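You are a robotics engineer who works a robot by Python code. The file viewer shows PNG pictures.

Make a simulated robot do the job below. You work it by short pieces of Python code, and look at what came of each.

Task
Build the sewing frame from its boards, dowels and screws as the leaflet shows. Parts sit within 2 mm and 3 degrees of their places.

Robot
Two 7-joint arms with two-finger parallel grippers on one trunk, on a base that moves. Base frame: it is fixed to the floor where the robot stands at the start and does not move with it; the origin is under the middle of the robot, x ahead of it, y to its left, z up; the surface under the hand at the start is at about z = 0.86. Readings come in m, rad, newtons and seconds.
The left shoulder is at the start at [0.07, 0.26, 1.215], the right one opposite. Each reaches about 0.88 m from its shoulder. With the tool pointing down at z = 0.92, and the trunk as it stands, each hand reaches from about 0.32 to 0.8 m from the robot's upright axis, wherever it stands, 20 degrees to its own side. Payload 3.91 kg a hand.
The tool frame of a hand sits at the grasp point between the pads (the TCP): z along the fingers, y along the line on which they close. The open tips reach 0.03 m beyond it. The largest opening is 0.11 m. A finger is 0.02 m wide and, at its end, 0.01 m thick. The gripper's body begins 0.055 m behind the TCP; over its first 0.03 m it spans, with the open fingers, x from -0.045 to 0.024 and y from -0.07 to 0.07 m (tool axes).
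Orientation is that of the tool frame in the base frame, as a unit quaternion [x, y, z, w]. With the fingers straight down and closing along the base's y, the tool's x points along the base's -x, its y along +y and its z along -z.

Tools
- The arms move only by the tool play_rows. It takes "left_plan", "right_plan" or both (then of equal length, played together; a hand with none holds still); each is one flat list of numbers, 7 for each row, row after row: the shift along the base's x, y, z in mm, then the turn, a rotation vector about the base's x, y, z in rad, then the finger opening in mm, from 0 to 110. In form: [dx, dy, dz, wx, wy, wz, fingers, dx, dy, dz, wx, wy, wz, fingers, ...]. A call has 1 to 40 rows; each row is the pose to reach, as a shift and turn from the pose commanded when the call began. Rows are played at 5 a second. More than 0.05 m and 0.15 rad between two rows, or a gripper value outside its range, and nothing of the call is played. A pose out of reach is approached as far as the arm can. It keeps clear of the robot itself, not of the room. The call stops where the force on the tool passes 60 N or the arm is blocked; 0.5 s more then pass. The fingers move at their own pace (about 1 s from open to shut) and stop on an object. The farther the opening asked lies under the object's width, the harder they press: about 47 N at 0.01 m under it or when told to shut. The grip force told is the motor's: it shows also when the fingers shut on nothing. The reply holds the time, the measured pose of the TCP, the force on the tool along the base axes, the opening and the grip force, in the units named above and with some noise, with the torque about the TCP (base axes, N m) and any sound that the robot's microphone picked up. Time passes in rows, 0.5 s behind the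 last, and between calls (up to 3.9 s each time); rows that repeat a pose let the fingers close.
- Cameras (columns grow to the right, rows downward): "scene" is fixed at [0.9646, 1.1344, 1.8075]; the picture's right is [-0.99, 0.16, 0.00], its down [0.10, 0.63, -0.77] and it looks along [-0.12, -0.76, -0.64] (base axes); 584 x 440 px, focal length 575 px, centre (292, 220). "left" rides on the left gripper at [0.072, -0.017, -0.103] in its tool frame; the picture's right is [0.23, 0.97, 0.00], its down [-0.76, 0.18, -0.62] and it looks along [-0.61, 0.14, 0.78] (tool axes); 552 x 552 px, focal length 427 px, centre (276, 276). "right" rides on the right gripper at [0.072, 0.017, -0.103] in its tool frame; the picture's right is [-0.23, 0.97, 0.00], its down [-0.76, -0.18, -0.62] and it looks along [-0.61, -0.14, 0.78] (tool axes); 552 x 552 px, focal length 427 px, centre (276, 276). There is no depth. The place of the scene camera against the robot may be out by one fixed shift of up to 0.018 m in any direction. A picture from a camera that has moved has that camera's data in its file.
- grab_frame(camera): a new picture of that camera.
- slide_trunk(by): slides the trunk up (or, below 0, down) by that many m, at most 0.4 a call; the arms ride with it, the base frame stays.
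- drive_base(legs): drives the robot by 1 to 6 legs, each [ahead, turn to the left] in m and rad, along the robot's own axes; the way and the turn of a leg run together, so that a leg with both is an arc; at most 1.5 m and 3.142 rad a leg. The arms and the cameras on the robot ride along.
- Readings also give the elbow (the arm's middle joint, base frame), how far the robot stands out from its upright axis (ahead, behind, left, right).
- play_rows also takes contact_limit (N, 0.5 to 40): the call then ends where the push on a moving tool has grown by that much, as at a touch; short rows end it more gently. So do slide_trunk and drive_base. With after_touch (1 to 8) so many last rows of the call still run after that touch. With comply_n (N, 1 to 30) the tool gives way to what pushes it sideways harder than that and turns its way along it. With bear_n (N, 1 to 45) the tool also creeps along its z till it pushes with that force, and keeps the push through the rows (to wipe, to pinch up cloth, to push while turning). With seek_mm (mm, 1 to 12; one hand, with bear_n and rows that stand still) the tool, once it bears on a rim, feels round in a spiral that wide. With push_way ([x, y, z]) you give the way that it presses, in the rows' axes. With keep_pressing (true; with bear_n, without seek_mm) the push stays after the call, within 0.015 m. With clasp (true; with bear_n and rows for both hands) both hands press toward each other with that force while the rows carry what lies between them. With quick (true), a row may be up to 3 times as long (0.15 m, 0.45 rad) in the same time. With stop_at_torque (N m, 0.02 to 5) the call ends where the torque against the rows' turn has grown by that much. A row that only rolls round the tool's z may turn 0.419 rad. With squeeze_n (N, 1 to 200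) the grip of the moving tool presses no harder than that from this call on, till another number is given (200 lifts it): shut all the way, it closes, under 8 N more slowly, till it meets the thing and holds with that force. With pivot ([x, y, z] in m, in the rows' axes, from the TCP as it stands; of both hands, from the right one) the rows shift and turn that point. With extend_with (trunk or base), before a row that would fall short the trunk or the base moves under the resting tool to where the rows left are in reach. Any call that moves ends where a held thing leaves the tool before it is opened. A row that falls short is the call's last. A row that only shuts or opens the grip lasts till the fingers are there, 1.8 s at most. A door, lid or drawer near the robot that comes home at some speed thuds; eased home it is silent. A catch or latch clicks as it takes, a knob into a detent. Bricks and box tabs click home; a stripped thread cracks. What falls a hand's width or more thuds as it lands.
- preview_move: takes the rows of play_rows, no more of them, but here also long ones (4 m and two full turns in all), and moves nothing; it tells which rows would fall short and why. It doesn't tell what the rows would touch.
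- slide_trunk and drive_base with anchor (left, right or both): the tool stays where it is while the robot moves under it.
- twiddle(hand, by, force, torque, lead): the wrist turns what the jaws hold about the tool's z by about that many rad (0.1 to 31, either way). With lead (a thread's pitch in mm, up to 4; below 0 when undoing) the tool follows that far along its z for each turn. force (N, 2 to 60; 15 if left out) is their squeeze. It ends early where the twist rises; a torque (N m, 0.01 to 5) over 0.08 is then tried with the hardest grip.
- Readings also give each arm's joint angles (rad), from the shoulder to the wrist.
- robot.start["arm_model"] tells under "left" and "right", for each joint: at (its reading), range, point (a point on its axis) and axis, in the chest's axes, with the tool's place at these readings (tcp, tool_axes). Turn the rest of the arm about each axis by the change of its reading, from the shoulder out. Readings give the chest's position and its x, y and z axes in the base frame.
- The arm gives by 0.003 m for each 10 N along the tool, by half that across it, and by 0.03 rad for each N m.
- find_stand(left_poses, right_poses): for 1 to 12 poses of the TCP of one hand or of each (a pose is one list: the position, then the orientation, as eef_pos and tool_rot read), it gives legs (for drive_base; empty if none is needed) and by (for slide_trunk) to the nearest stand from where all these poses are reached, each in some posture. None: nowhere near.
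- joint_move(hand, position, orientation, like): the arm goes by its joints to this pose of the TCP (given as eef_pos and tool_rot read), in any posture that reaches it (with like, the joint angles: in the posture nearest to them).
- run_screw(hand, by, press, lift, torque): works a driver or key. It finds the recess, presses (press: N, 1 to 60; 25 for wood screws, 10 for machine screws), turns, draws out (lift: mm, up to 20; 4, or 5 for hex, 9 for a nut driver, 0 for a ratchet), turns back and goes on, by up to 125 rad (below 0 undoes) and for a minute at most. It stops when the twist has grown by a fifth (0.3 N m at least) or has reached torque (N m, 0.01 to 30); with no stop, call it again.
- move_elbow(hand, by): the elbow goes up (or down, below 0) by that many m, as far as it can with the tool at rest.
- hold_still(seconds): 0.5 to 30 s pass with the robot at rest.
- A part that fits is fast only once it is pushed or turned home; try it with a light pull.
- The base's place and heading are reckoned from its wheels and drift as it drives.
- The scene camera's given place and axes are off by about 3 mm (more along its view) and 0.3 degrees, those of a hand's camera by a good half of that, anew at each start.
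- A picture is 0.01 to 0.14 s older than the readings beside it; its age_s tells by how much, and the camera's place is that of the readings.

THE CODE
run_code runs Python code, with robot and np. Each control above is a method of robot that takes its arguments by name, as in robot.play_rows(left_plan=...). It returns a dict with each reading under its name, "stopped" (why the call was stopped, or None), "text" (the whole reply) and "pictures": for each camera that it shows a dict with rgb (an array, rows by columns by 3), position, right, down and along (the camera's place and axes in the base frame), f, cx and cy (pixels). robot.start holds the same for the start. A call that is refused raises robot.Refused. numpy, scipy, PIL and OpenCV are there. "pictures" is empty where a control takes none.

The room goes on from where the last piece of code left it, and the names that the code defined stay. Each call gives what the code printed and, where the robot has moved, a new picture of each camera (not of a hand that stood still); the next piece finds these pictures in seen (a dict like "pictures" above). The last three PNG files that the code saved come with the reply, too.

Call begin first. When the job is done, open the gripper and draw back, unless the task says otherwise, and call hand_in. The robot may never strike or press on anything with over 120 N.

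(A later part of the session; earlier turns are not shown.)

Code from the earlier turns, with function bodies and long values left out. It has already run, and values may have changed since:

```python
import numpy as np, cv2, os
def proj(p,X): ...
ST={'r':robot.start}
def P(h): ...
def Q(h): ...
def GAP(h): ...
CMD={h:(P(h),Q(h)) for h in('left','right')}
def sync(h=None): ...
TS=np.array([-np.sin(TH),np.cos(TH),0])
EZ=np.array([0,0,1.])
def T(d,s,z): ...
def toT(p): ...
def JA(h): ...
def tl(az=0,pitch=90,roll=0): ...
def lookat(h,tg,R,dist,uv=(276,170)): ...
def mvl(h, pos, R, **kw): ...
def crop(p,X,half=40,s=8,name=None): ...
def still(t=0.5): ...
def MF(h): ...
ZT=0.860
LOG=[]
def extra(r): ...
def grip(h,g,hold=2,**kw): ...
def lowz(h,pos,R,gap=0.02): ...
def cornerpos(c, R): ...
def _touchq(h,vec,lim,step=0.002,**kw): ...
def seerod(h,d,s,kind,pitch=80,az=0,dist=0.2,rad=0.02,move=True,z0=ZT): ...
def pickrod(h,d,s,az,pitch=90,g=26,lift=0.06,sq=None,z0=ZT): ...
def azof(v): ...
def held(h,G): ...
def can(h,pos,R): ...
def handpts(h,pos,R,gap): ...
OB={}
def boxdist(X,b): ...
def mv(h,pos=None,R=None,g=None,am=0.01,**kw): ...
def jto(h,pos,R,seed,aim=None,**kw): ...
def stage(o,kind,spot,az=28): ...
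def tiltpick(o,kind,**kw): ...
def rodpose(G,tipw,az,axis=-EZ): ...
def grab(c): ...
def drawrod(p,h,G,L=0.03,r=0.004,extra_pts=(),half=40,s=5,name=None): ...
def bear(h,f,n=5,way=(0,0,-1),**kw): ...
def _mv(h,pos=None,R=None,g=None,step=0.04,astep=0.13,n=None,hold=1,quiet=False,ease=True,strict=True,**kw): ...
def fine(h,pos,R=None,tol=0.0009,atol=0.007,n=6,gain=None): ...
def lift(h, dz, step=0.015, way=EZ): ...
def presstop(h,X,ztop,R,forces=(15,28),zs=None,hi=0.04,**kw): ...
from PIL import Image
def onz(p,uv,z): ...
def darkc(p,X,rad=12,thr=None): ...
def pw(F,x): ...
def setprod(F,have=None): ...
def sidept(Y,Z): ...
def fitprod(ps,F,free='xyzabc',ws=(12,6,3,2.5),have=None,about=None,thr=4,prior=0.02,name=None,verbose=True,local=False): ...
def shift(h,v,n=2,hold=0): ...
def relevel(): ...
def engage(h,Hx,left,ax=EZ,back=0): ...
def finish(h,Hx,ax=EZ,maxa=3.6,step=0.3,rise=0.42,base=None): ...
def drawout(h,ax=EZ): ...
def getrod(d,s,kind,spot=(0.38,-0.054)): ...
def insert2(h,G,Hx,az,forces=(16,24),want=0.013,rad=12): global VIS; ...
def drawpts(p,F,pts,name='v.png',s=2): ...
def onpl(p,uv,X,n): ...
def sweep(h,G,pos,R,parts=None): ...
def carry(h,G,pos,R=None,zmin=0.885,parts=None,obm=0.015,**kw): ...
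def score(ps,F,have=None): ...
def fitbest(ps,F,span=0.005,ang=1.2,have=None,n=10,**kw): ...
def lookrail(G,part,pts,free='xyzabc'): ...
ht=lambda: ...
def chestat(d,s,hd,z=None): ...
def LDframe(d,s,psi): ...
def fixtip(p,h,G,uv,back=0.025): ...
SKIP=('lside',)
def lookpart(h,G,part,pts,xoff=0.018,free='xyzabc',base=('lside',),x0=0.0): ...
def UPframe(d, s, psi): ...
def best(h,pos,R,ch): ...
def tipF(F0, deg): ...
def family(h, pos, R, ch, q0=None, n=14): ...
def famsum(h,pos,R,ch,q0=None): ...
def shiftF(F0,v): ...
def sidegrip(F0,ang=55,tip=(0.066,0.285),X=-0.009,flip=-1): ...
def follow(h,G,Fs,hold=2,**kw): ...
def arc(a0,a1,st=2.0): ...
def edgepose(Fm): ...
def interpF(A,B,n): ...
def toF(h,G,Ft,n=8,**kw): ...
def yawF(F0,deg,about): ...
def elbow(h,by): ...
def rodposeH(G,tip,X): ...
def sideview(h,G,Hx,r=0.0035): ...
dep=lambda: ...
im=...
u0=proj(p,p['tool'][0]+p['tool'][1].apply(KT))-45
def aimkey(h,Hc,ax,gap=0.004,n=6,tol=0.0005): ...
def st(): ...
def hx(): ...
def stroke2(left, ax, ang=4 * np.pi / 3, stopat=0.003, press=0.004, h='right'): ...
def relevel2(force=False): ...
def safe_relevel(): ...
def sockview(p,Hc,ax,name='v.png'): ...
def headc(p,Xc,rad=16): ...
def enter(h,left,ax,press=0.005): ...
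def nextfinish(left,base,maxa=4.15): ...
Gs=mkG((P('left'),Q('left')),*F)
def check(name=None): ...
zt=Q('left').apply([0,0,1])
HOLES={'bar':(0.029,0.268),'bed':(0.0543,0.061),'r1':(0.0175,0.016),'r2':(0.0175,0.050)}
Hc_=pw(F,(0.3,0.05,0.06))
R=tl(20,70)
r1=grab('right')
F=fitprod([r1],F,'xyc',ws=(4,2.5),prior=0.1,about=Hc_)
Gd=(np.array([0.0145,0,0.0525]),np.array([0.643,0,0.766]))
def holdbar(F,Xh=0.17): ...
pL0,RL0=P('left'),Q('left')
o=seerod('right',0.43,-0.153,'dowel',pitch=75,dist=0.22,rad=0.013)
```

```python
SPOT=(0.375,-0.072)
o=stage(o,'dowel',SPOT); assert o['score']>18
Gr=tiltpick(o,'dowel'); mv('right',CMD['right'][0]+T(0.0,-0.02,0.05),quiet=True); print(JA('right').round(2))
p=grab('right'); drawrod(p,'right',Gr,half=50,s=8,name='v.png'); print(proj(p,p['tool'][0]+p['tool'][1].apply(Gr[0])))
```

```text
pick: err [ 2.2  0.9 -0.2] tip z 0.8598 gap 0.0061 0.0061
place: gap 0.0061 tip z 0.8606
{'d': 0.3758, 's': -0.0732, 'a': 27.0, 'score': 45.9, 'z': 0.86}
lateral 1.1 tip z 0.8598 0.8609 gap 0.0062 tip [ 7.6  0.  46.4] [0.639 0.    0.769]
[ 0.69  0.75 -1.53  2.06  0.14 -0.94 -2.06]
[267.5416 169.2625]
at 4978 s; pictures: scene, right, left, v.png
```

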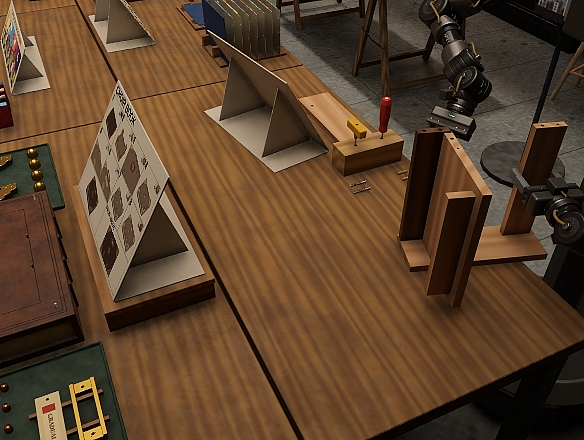

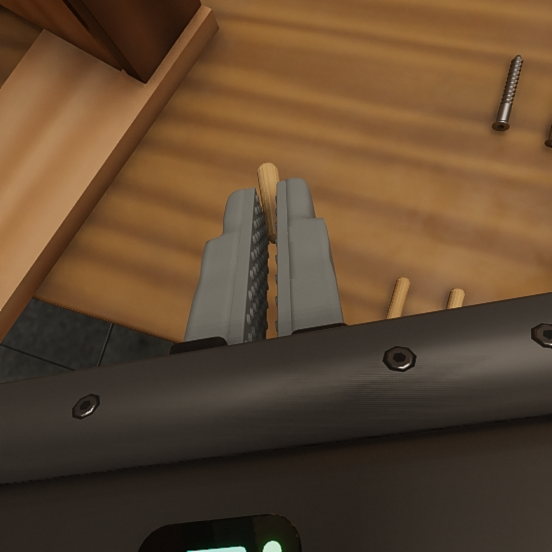

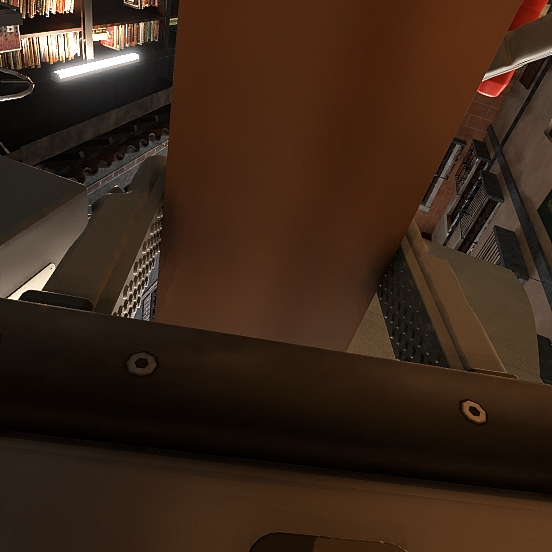

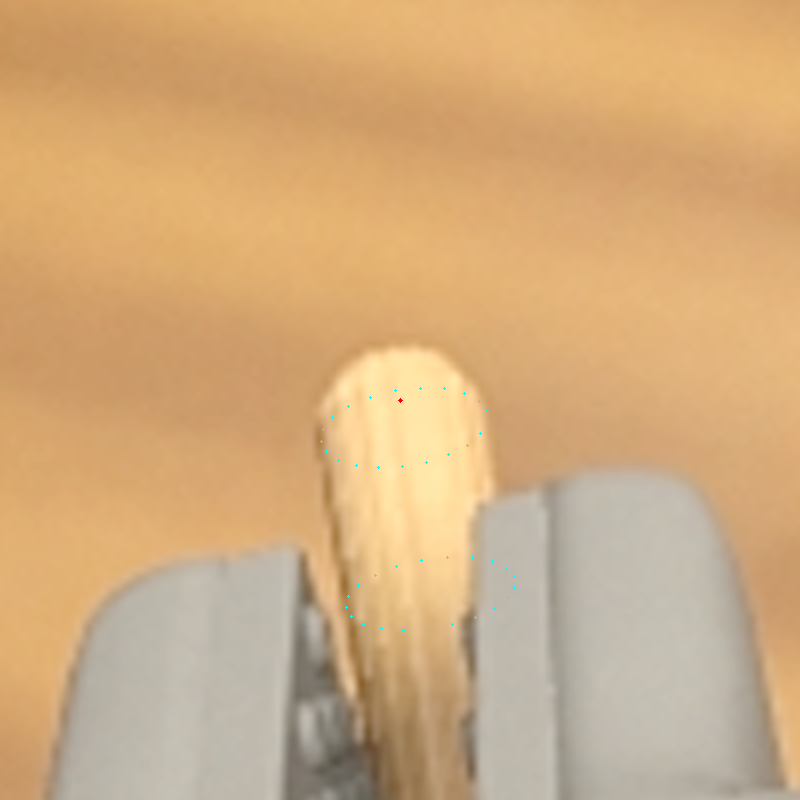

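```python
def adjtip(G,du,dv,s=8):
    # du,dv: where the tip's middle is seen in the crop, from the red dot
    p=grab('right'); uv=proj(p,p['tool'][0]+p['tool'][1].apply(G[0]))+np.array([du,dv])/s; return fixtip(p,'right',G,uv,back=0.02)
def overhole(G,Hx,az,hi=0.06):
    pI,RI=rodpose(G,Hx,az); q=[1.72,0.34,-1.8,1.57,-0.71,0.0,1.79] if az<-95 else [1.65,0.24,-1.65,1.93,-0.8,0.2,1.4]
    mv('right',T(0.36,-0.12,1.10),quiet=True)
    jto('right',T(0.38,-0.12,1.28),tl(-20,85),[2.0,0.4,-1.95,1.9,-0.95,0.3,0.2])
    jto('right',pI+EZ*hi-F[1].apply([0,0.03,0]),RI,q,aim=(pI,RI)); print(JA('right').round(2))
    mv('right',pI+EZ*0.03,RI,quiet=True,hold=2,om=0.003)
Gr=adjtip(Gr,0,-27); Gr=(Gr[0]*[1,0,1],Gr[1]*[1,0,1])
OFFS={'bar':(0,0),'bed':(0.0003,-0.0002),'r1':(-0.0001,-0.0012),'r2':(-0.0002,-0.0012)}
def holew(k): return pw(F,(0.3,)+tuple(np.add(HOLES[k],OFFS[k])))
Hx=holew('r1'); overhole(Gr,Hx,-115)
SKIP=('rail','bed','bar')
Xi=insert2('right',Gr,Hx,-115,want=0.011)
```

```text
tip [ 7.6  0.  46.4] -> [ 8.5  0.2 47.5]
[ 1.72  0.43 -1.6   1.58 -0.9   0.1   1.66]
close view [-2.1 -1.2  0. ] aim [0.3 0.1 0. ]
[(0, 0, np.float64(5.3)), '11 N 8.2', '20 N 12.5'] off [ -1.7   2.4 -12.5] finger -0.3
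at 5003 s; pictures: scene, right, left, v.png
```

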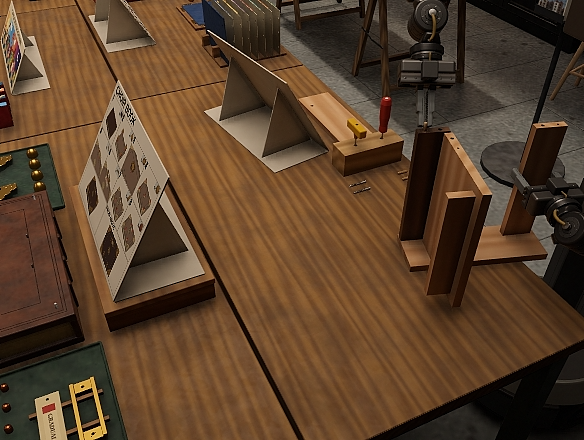

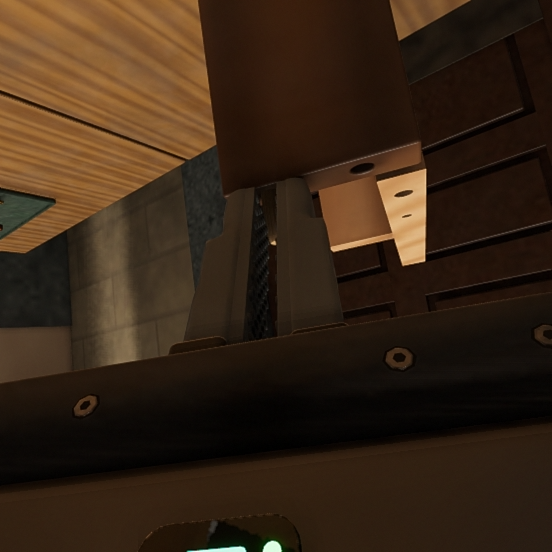

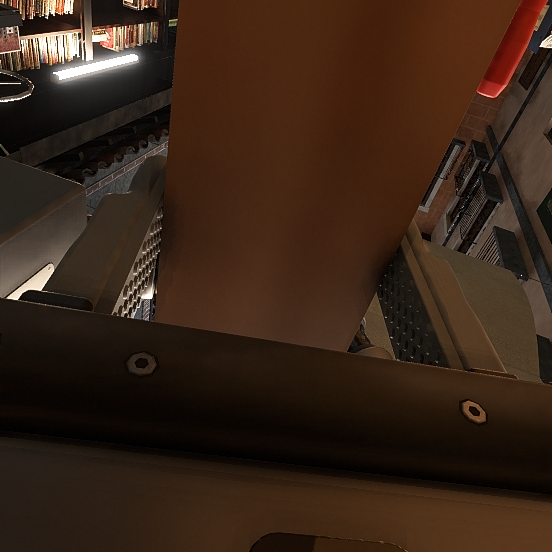

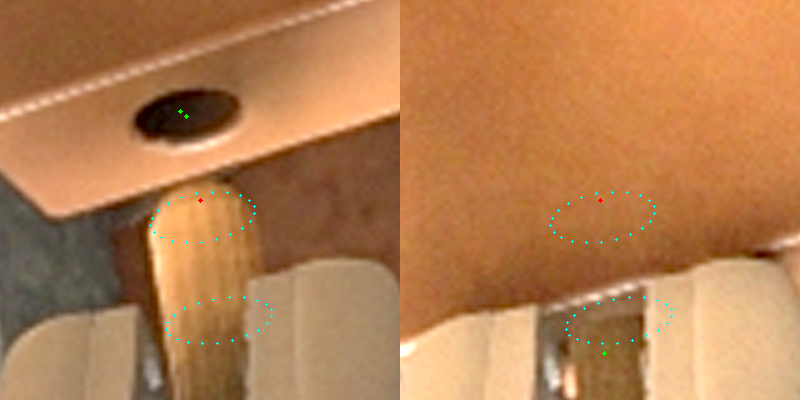

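```python
def homeit(Hx,az,stand=0.018,forces=(30,44)):
    bear('right',3,3); grip('right',14,hold=1); grip('right',24,hold=0); lift('right',0.04)
    R=tl(az,90); mv('right',cornerpos(Hx+EZ*0.06,R),R,quiet=True,g=0,om=0.005)
    out=presstop('right',Hx,Hx[2]+stand,R,forces=forces,om=0.003,skip=SKIP); print('left hand',(F[1].inv().apply(P('left')-pL0)*1000).round(1),F[1].inv().apply(MF('left')).round(1)); return out
homeit(Hx,-100)
R=tl(-60,75); mv('right',lookat('right',Hx,R,0.22,(276,150)),R,g=90,quiet=True,hold=3); r1=grab('right')
im=np.clip(255*(crop(r1,Hx,110,4)/255.)**0.7,0,255).astype(np.uint8).copy(); u0=proj(r1,Hx)-110
for dz in (0,0.01): cv2.circle(im,tuple(int(t) for t in (proj(r1,Hx+EZ*dz)-u0)*4),2,(255,0,0),-1)
Image.fromarray(im).save('v.png')
```

```text
top stands [18.6, (22, 15.1), (38, 8.9)]
left hand [-0.2 -0.5  0.4] [-0.  -0.3  1.8]
Traceback (most recent call last):
  File "code328", line 6, in <module>
    R=tl(-60,75); mv('right',lookat('right',Hx,R,0.22,(276,150)),R,g=90,quiet=True,hold=3); r1=grab('right')
                  ~~^^^^^^^^^^^^^^^^^^^^^^^^^^^^^^^^^^^^^^^^^^^^^^^^^^^^^^^^^^^^^^^^^^^^^^
  File "code99", line 18, in mv
    return _mv_ob(h,pos,R,g,**kw)
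  File "code69", line 35, in mv
    return _mv_pre(h,pos,R,g,**kw)
  File "code65", line 8, in mv
    if not ok: raise Bad('preview: '+t)
               ^^^^^^^^^^^^^^^^^^^^^^^^
Bad: preview: right hand would fall short: row 2, 3, 4, 5, 6 (row 2: the arm would meet the robot's body; short by 0.005 m and 0.105 rad; no clear posture reaches the last pose from here; it does with the base 0.1 m ahead and 0.0 to the left; it does with the tool turned by [0.175, -0.175, 0.07] rad about the base axes; with extend_with the robot looks for a place from which the rows are in reach)
at 5021 s; pictures: scene, right, left
```

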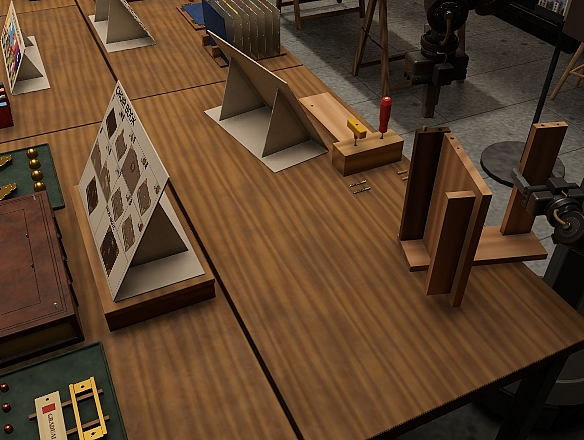

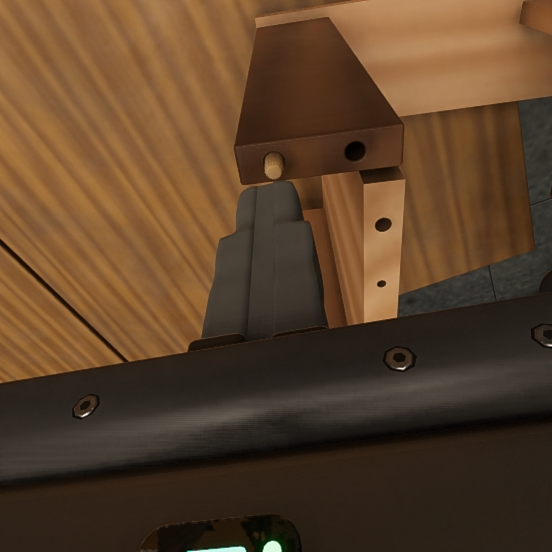

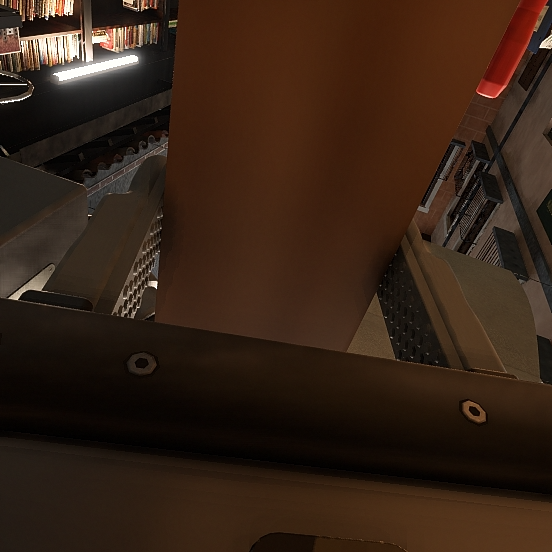

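```python
def fetchdowel(d,s,kind='dowel'):
    mvl('right',T(0.42,-0.09,1.28),tl(-40,85),quiet=True); mvl('right',T(0.37,-0.12,1.2),tl(0,75),quiet=True); mv('right',T(0.36,-0.13,1.08),quiet=True)
    o=seerod('right',d,s,kind,pitch=75,dist=0.22,rad=0.012); assert o['score']>18
    o=stage(o,kind,SPOT); assert o['score']>18
    G=tiltpick(o,kind); mv('right',CMD['right'][0]+T(0.0,-0.02,0.05),quiet=True)
    p=grab('right'); drawrod(p,'right',G,r=0.004 if kind=='dowel' else 0.0035,half=50,s=8,name='v.png'); return G
Gr=fetchdowel(0.368,-0.154)
```

```text
{'d': 0.3692, 's': -0.1516, 'a': 0.0, 'score': 39.8, 'z': 0.86}
pick: err [-0.4 -0.1  0.4] tip z 0.8604 gap 0.0061 0.0061
place: gap 0.0061 tip z 0.8604
{'d': 0.3742, 's': -0.072, 'a': 27.0, 'score': 39.0, 'z': 0.86}
lateral -0.8 tip z 0.8594 0.8598 gap 0.006 tip [10.6  0.  48. ] [0.642 0.    0.767]
at 5066 s; pictures: scene, right, left, v.png
```

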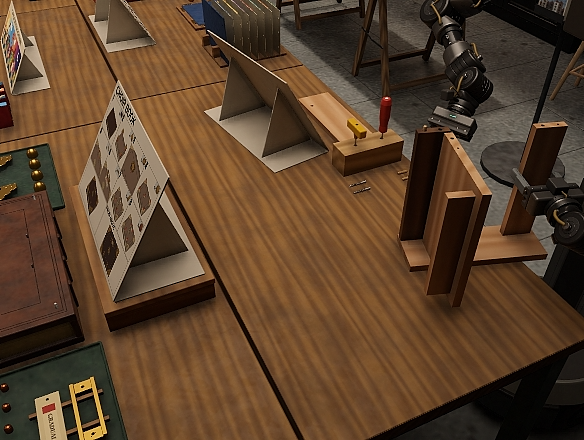

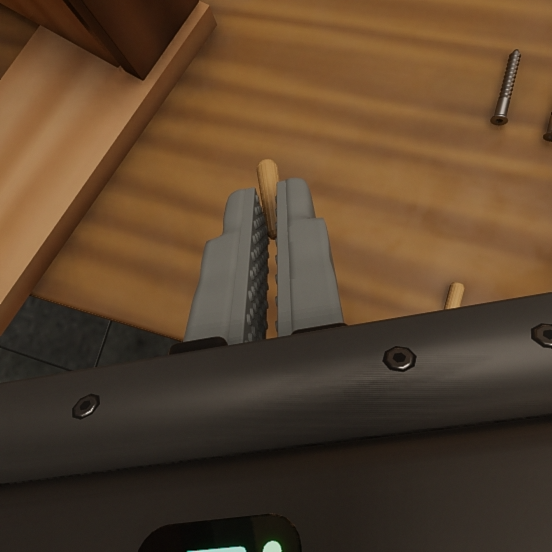

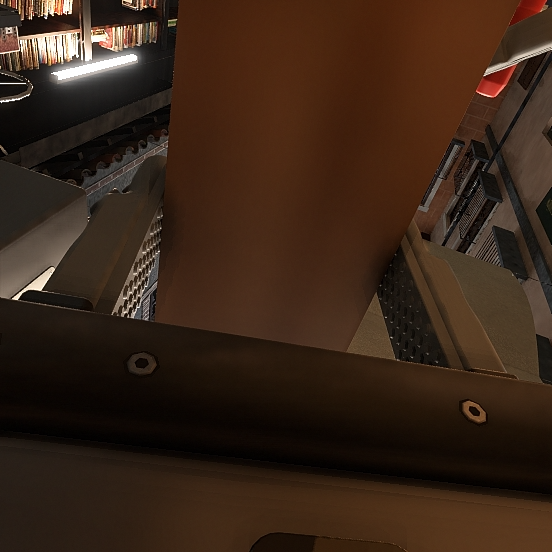

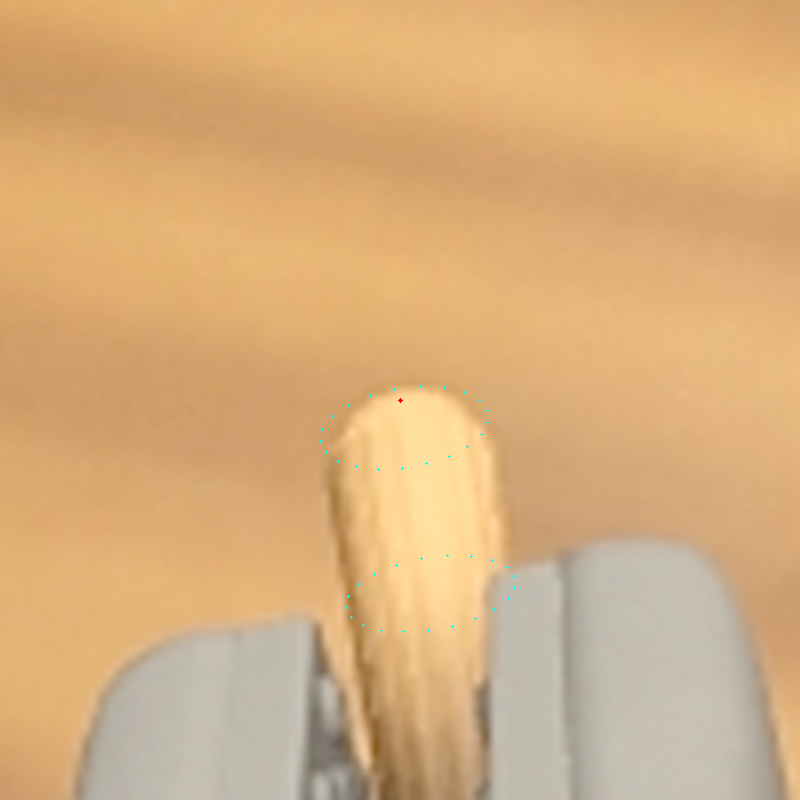

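```python
Gr=adjtip(Gr,8,12); Gr=(Gr[0],np.array([Gr[1][0],0,Gr[1][2]]))
Hx=holew('r2'); overhole(Gr,Hx,-115)
Xi=insert2('right',Gr,Hx,-115,want=0.012)
import shutil; shutil.copy('v.png','k.png')
homeit(Hx,-100); Image.fromarray(grab('right')['rgb']).save('s.png')
Gr=fetchdowel(0.369,-0.182)
```

```text
tip [10.6  0.  48. ] -> [10.1  0.3 47.5]
[ 1.76  0.45 -1.66  1.72 -0.84  0.05  1.78]
close view [-3.1 -2.6  0. ] aim [-0.4 -0.1  0. ]
[(0, 0, np.float64(5.4)), '10 N 9.4', '19 N 14.1'] off [ -2.    1.  -14.1] finger -0.8
top stands [19.4, (21, 15.5), (37, 11.3)]
left hand [-0.4 -0.2  0.5] [-0.1 -0.3  2. ]
{'d': 0.371, 's': -0.1832, 'a': 0.0, 'score': 45.0, 'z': 0.86}
pick: err [-2.   0.3 -0.9] tip z 0.8591 gap 0.0061 0.0061
place: gap 0.0061 tip z 0.8598
{'d': 0.3754, 's': -0.0708, 'a': 27.0, 'score': 45.8, 'z': 0.86}
lateral -1.2 tip z 0.8596 0.8596 gap 0.0059 tip [10.1  0.  47.2] [0.642 0.    0.767]
at 5151 s; pictures: scene, right, left, k.png, s.png, v.png
```

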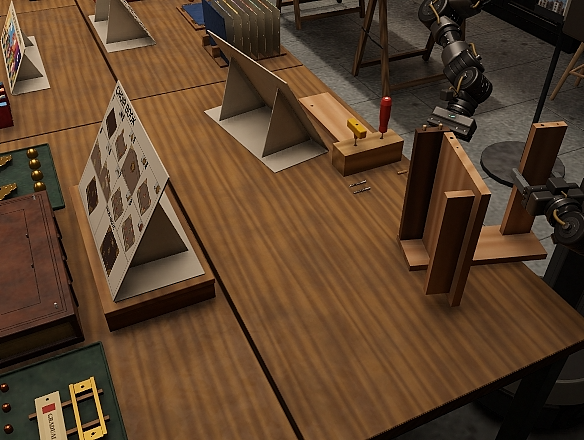

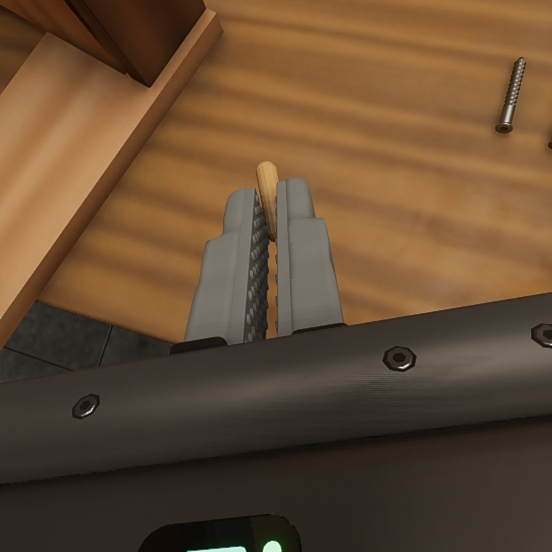

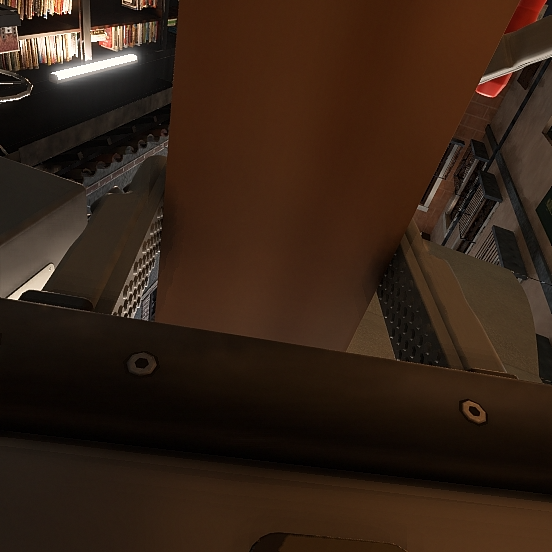

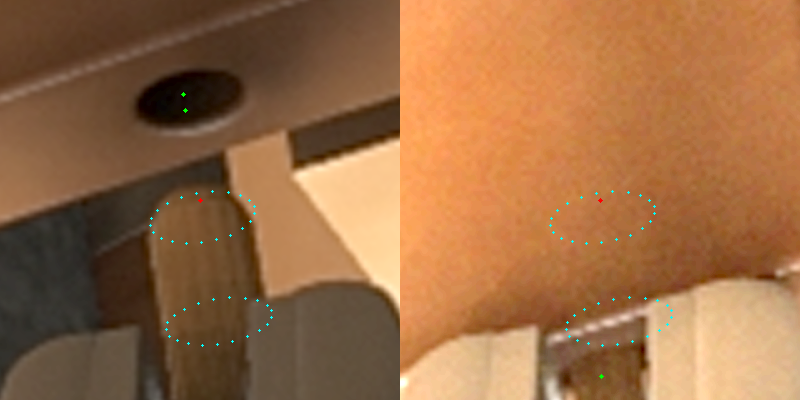

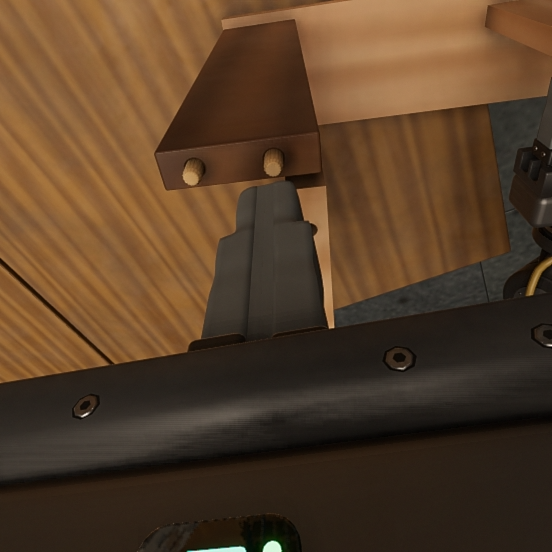

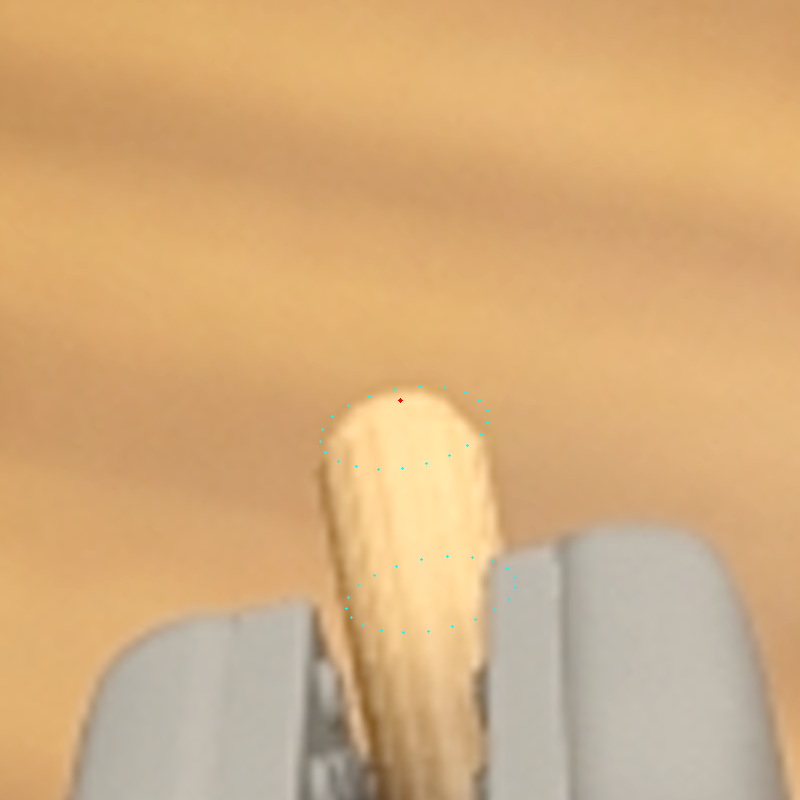

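```python
Gr=adjtip(Gr,2,14); Gr=(Gr[0],np.array([Gr[1][0],0,Gr[1][2]]))
Hx=holew('bed'); overhole(Gr,Hx,-120)
Xi=insert2('right',Gr,Hx,-120,want=0.012); shutil.copy('v.png','k.png')
homeit(Hx,-100,forces=(30,45,45)); Image.fromarray(grab('right')['rgb']).save('s.png')
Gr=fetchdowel(0.371,-0.213)
```

```text
tip [10.1  0.  47.2] -> [ 9.7 -0.  46.6]
[ 1.72  0.35 -1.58  1.71 -0.93 -0.08  1.91]
close view [-3.2 -3.7  0. ] aim [-0.1 -0.7  0. ]
[(0, 0, np.float64(5.4)), '9 N 11.5'] off [ -1.1  -1.7 -11.5] finger 0.9
top stands [23.3, (19, 16.7), (37, 8.6), (44, 8.6)]
left hand [0.7 0.4 1.4] [ 0.4 -0.8  2.2]
Traceback (most recent call last):
  File "code49", line 20, in seerod
    if move: mvl(h,lookat(h,T(d,s,z0),R,dist,(276,150)),R,g=max(GR[h],90),hold=3,quiet=True)
             ~~~^^^^^^^^^^^^^^^^^^^^^^^^^^^^^^^^^^^^^^^^^^^^^^^^^^^^^^^^^^^^^^^^^^^^^^^^^^^^
  File "code20", line 8, in mvl
    for i in range(1,k+1): r=mv(h,p0+(np.array(pos)-p0)*i/k,Rot.from_rotvec(w*i/k)*R0,**kw)
                             ~~^^^^^^^^^^^^^^^^^^^^^^^^^^^^^^^^^^^^^^^^^^^^^^^^^^^^^^^^^^^^
  File "code99", line 18, in mv
    return _mv_ob(h,pos,R,g,**kw)
  File "code69", line 30, in mv
    if dm<min(om,d0-0.002): raise Bad('hand near %s: %.3f'%(k,dm))
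                            ^^^^^^^^^^^^^^^^^^^^^^^^^^^^^^^^^^^^^^
Bad: hand near block: 0.000
at 5201 s; pictures: scene, right, left, v.png, k.png, s.png
```

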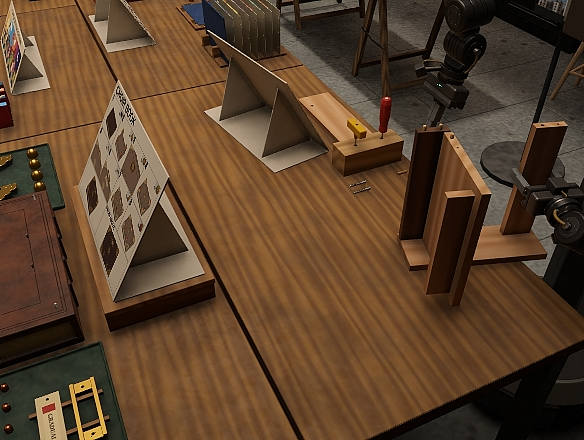

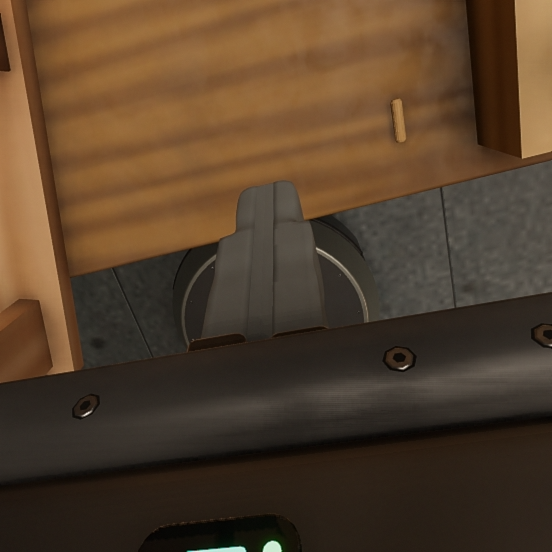

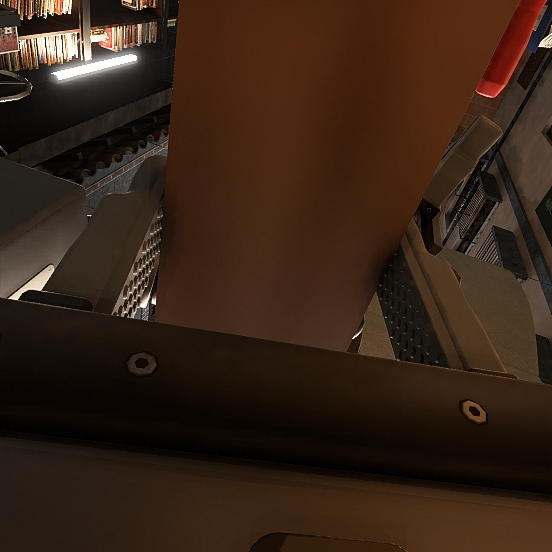

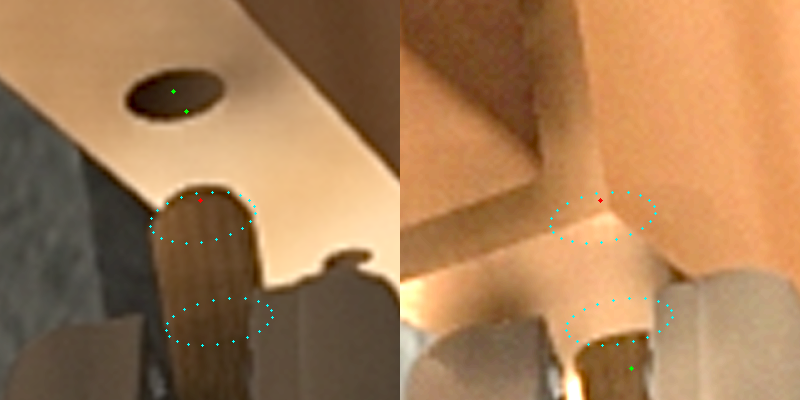

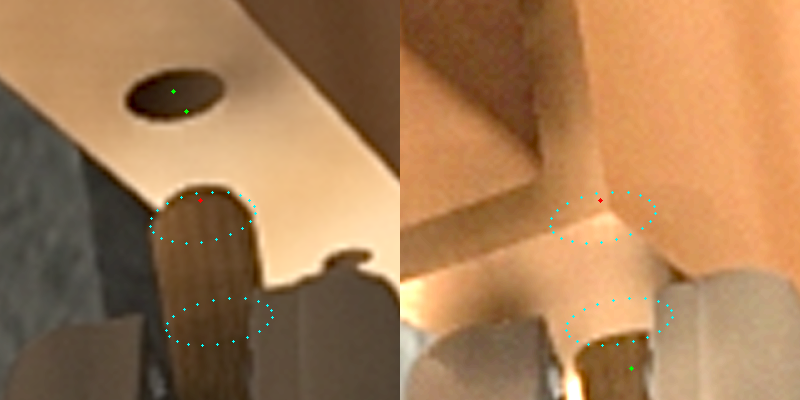

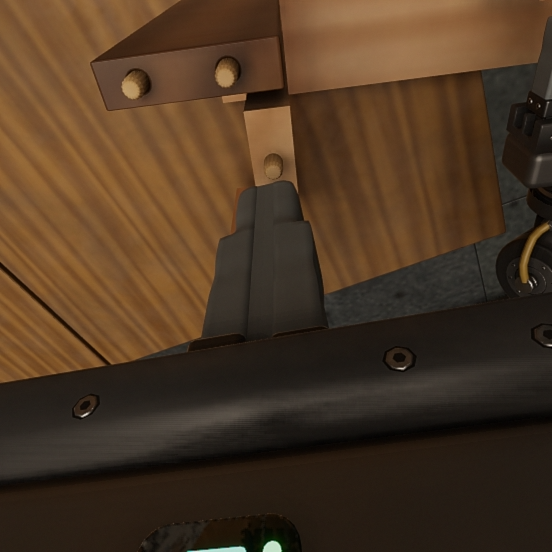

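```python
mv('right',T(0.375,-0.16,1.0),tl(0,78),g=60,quiet=True,hold=3)
o=seerod('right',0.371,-0.213,'dowel',move=False,rad=0.012); Image.fromarray(o['vis']).save('k.png')
mv('right',T(0.375,-0.15,1.04),tl(45,90),g=46,quiet=True); mv('right',T(0.372,-0.18,1.0),tl(90+o['a'],90),quiet=True); print(JA('right').round(2))
pickrod('right',o['d'],o['s'],90+o['a'],g=46)
R=tl(118,90); pos=cornerpos(T(SPOT[0],SPOT[1]-0.01,ZT),R); Xp=handpts('right',pos,R,0.046); print({k:round(float(boxdist(Xp,b).min()),3) for k,b in OB.items()})
```

```text
{'d': 0.3678, 's': -0.2122, 'a': 0.0, 'score': 24.8, 'z': 0.86}
[ 1.56  0.42 -2.17  1.7  -0.97 -0.08 -1.89]
pick: err [0.4 2.2 1.1] tip z 0.8611 gap 0.029 0.029
{'block': 0.137, 'red': 0.151, 'key': 0.149, 'bed': 0.114, 'foot': 0.267, 'lside': 0.109, 'rail': 0.097, 'bar': 0.116}
at 5221 s; pictures: scene, right, left, k.png
```

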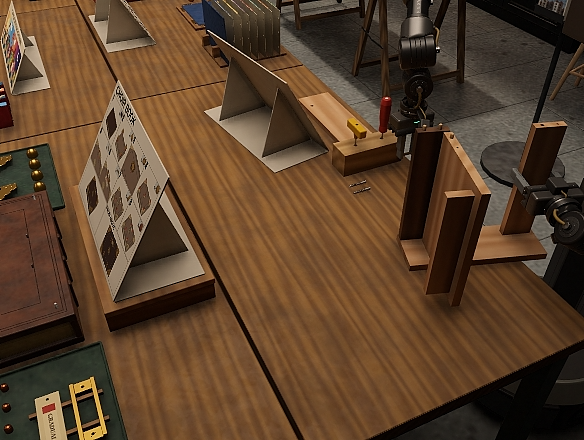

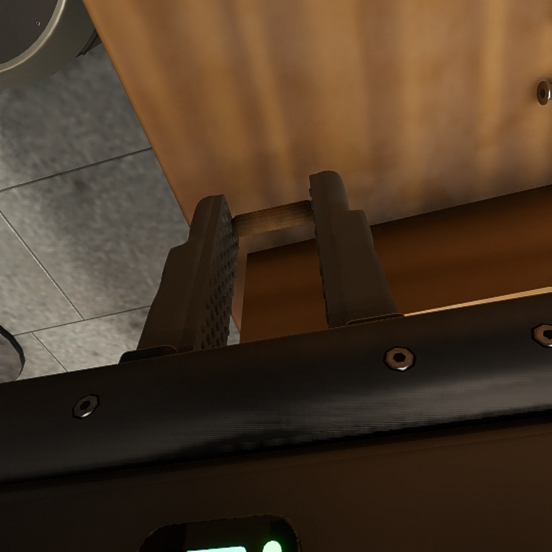

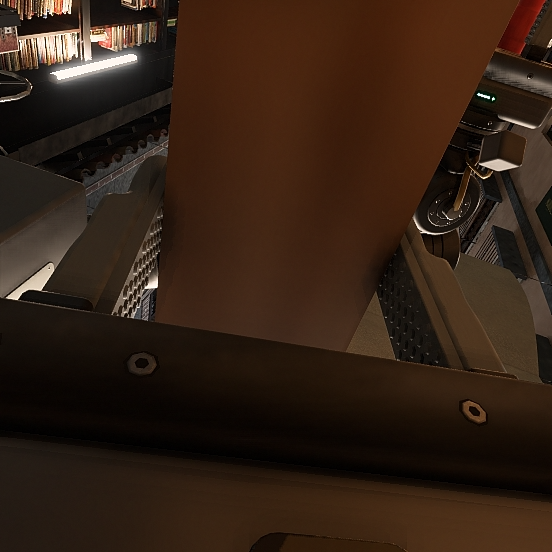

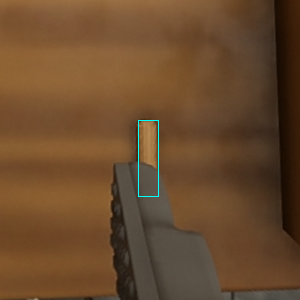

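```python
R=tl(118,90); pos=cornerpos(T(SPOT[0],SPOT[1],ZT),R)
mvl('right',pos+EZ*0.06,R,quiet=True); mv('right',pos+EZ*0.008,hold=1,quiet=True,floor=0.862,step=0.025)
_touchq('right',[0,0,-0.012],2.5); print(lowz('right',P('right'),Q('right')))
grip('right',36,hold=1); grip('right',44,hold=0); _mv('right',CMD['right'][0]+EZ*0.07,step=0.025,quiet=True)
o=seerod('right',SPOT[0],SPOT[1],'dowel',pitch=78,az=10,dist=0.22,rad=0.01); assert o['score']>18
Gr=tiltpick(o,'dowel'); mv('right',CMD['right'][0]+T(0.0,-0.02,0.05),quiet=True)
p=grab('right'); drawrod(p,'right',Gr,half=50,s=8,name='v.png')
```

```text
0.8599661400112534
{'d': 0.375, 's': -0.0724, 'a': 27.0, 'score': 37.5, 'z': 0.86}
lateral 0.1 tip z 0.8597 0.8594 gap 0.0062 tip [11.   0.  48.2] [0.639 0.    0.769]
at 5252 s; pictures: scene, right, left, v.png
```

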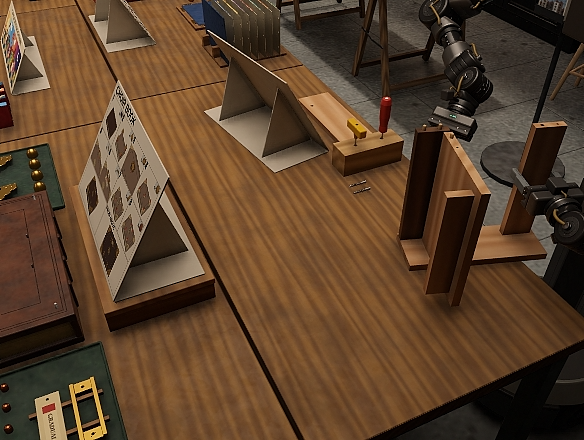

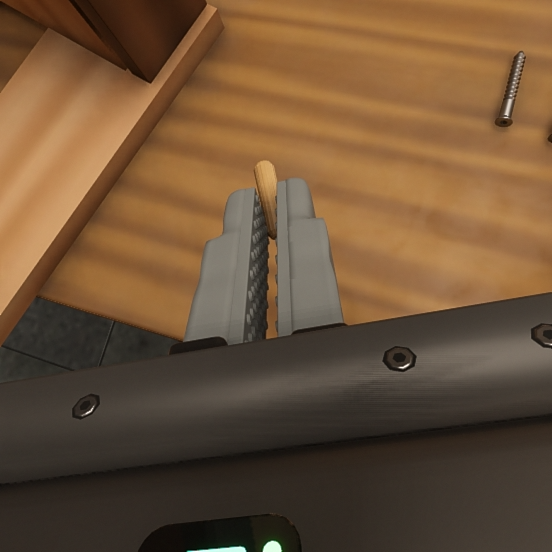

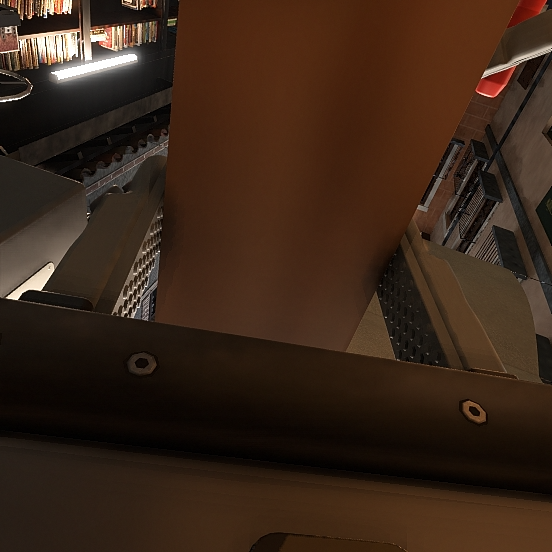

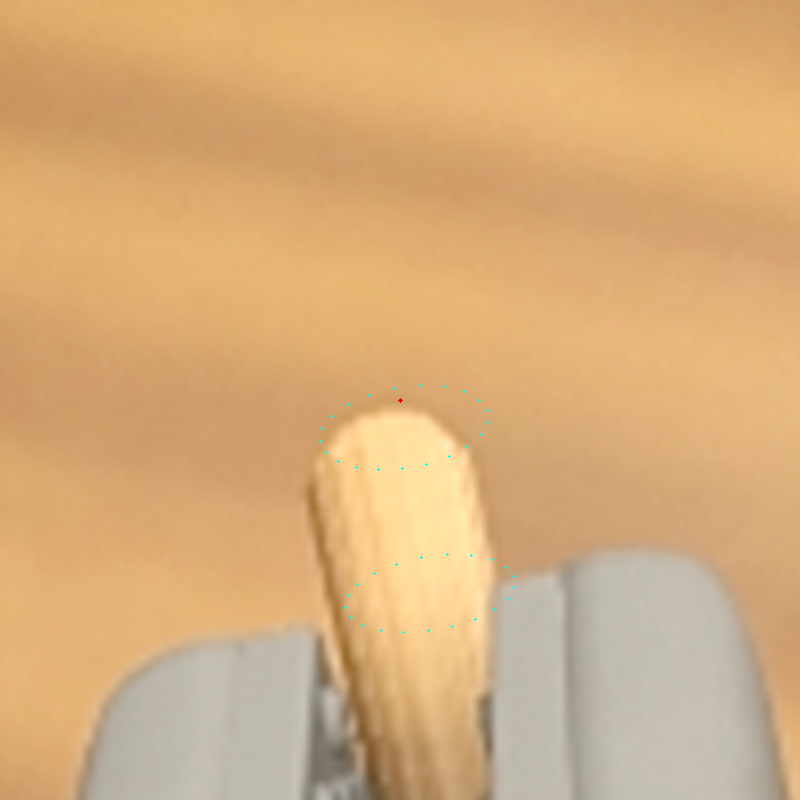

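```python
Gr=adjtip(Gr,-13,33)
Hx=holew('bar'); overhole(Gr,Hx,-70)
Xi=insert2('right',Gr,Hx,-70,want=0.012)
homeit(Hx,-60,forces=(30,44,44)); Image.fromarray(grab('right')['rgb']).save('s.png')
```

```text
tip [11.   0.  48.2] -> [10.1 -0.9 47. ]
[ 1.72  0.33 -1.53  1.98 -0.9   0.34  1.5 ]
close view [-0.2 -2.6  0. ] aim [-0.4  0.   0. ]
[(0, 0, np.float64(5.4)), '10 N 10.9', '20 N 12.9'] off [ -1.6  -0.1 -12.9] finger 0.1
top stands [22.8, (20, 14.7), (36, 9.3), (25, 9.7)]
left hand [ 0.3 -0.3  0.7] [ 3.3 -1.5  4.2]
at 5295 s; hardest force stop 95 N; pictures: scene, right, left, v.png, s.png
```

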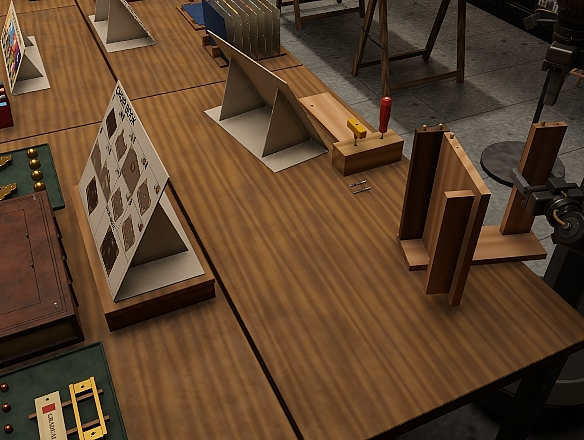

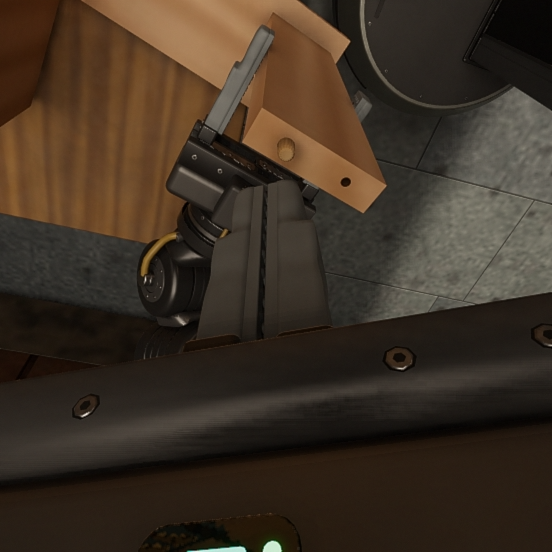

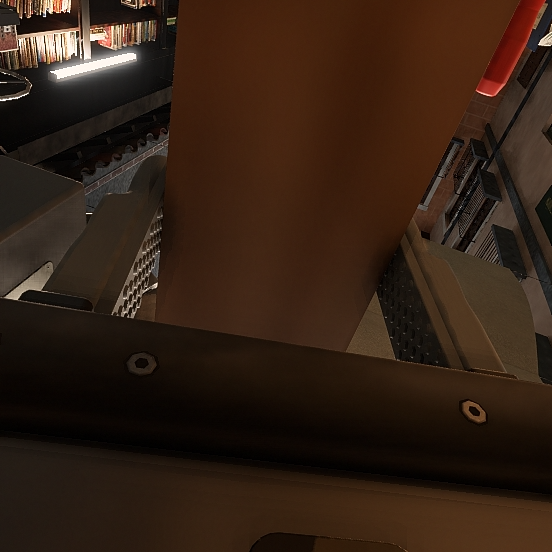

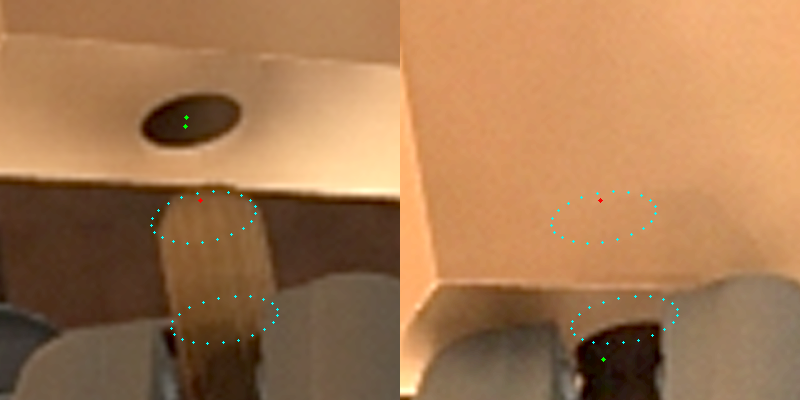

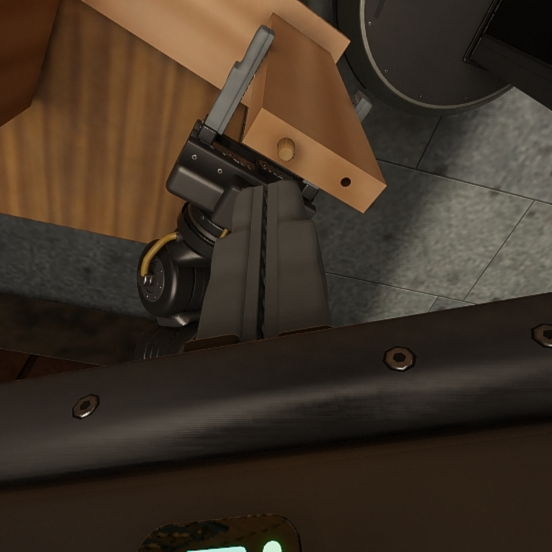

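```python
for l in LOG[-14:]:
    print(l['t'],l['stopped'],'|',extra(l),'| pos',toT(l['right_eef_pos']).round(4),'F',l['right_force'],'T',l['right_wrist_torque'],'gap',l['right_finger_gap'],'LF',l['left_force'],'J',np.round(l['right_joint angles'],2))
```

```text
5277.4 None |  | pos [0.2845 0.1005 1.2082] F [0.2, 1.2, 0.3] T [-0.06, -0.01, 0.03] gap 0.0241 LF [-0.4, -0.5, -0.6] J [ 1.6   0.25 -1.63  1.89 -0.84  0.23  1.38]
5279.1 None |  | pos [0.2847 0.1009 1.2439] F [0.1, -0.3, 0.3] T [0.04, -0.03, -0.02] gap 0.0241 LF [-0.1, -1.1, 0.2] J [ 1.67  0.25 -1.58  1.9  -0.88  0.28  1.44]
5279.7 None |  | pos [0.2847 0.1009 1.2438] F [-0.1, 0.0, 0.7] T [-0.01, -0.03, 0.01] gap 0.0241 LF [-0.9, 0.0, -0.3] J [ 1.66  0.25 -1.58  1.9  -0.87  0.28  1.44]
5281.8 None |  | pos [0.2785 0.1234 1.2683] F [0.2, -0.7, 0.1] T [-0.04, 0.01, 0.01] gap 0.0 LF [2.5, -0.5, 0.2] J [ 2.06 -0.22 -1.73  1.68 -1.23  0.44  1.41]
5282.5 None |  | pos [0.2771 0.1227 1.2664] F [0.2, -0.5, -0.2] T [0.0, -0.01, 0.0] gap 0.0 LF [2.0, -1.4, 0.3] J [ 2.06 -0.22 -1.74  1.69 -1.23  0.44  1.41]
5283.6 None |  | pos [0.2784 0.1247 1.2354] F [-0.2, -0.7, -0.4] T [0.02, 0.02, 0.01] gap 0.0 LF [-0.4, -1.4, 1.0] J [ 1.99 -0.23 -1.77  1.7  -1.21  0.37  1.42]
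5285.7 stopped in row 8 (right hand): the force on the tool changed by as much as was asked; the commanded pose now lies on the row's line, as far along as the tool got | stopped in row 8 (right hand): the force on the tool changed by as much as was asked; the commanded pose now lies on the row's line, as far along as the tool got | pos [0.2772 0.1242 1.2307] F [-0.4, -0.7, 0.1] T [0.0, 0.05, 0.05] gap 0.0 LF [-0.8, -1.9, -0.3] J [ 1.98 -0.23 -1.78  1.7  -1.21  0.36  1.42]
5286.2 None |  | pos [0.277  0.1242 1.2308] F [0.0, 0.0, 0.3] T [-0.04, 0.0, -0.02] gap 0.0 LF [-0.8, -0.6, -0.9] J [ 1.98 -0.23 -1.78  1.7  -1.21  0.36  1.42]
5287.9 None |  | pos [0.2765 0.1238 1.2227] F [0.9, -1.2, 28.0] T [-0.12, -0.13, -0.08] gap 0.0 LF [3.1, -0.6, 0.0] J [ 1.97 -0.24 -1.78  1.69 -1.21  0.34  1.43]
5290.1 stopped in row 7 (right hand): the force on the tool passed its limit at 75 N (the readings are from after the stop); the commanded pose is now the measured one | stops so far: 1, the hardest at 75 N | stopped in row 7 (right hand): the force on the tool passed its limit at 75 N (the readings are from after the stop); the commanded pose is now the measured one | pos [0.2773 0.1252 1.2173] F [-1.5, -0.4, 3.1] T [-0.15, 0.24, -0.02] gap 0.0031 LF [-0.4, -0.8, 1.3] J [ 1.96 -0.24 -1.79  1.69 -1.21  0.33  1.43]
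5291.6 stopped in row 5 (right hand): the force on the tool passed its limit at 95 N (the readings are from after the stop); the commanded pose is now the measured one | stops so far: 2, the hardest at 95 N | stopped in row 5 (right hand): the force on the tool passed its limit at 95 N (the readings are from after the stop); the commanded pose is now the measured one | pos [0.2789 0.1258 1.2178] F [1.1, 0.0, 3.0] T [-0.02, -0.01, -0.01] gap 0.0001 LF [-3.1, -0.2, 2.7] J [ 1.96 -0.25 -1.79  1.68 -1.22  0.33  1.42]
5294.0 None | stops so far: 2, the hardest at 95 N | pos [0.2807 0.1257 1.2615] F [-0.6, -0.1, 0.0] T [-0.02, 0.02, -0.02] gap 0.0001 LF [-3.6, -1.8, 2.9] J [ 2.08 -0.23 -1.78  1.68 -1.18  0.44  1.42]
5294.5 None | stops so far: 2, the hardest at 95 N | pos [0.2808 0.1257 1.2615] F [0.6, 0.1, -0.3] T [0.01, 0.02, -0.04] gap 0.0001 LF [-3.5, 0.1, 2.9] J [ 2.08 -0.23 -1.78  1.68 -1.18  0.44  1.42]
5295.0 None | stops so far: 2, the hardest at 95 N | pos [0.2809 0.1256 1.2614] F [0.3, 0.7, -0.3] T [-0.01, 0.0, 0.0] gap 0.0001 LF [-3.8, -2.4, 3.5] J [ 2.08 -0.23 -1.78  1.68 -1.18  0.44  1.42]
at 5295 s; pictures: none, as the robot has not moved
```

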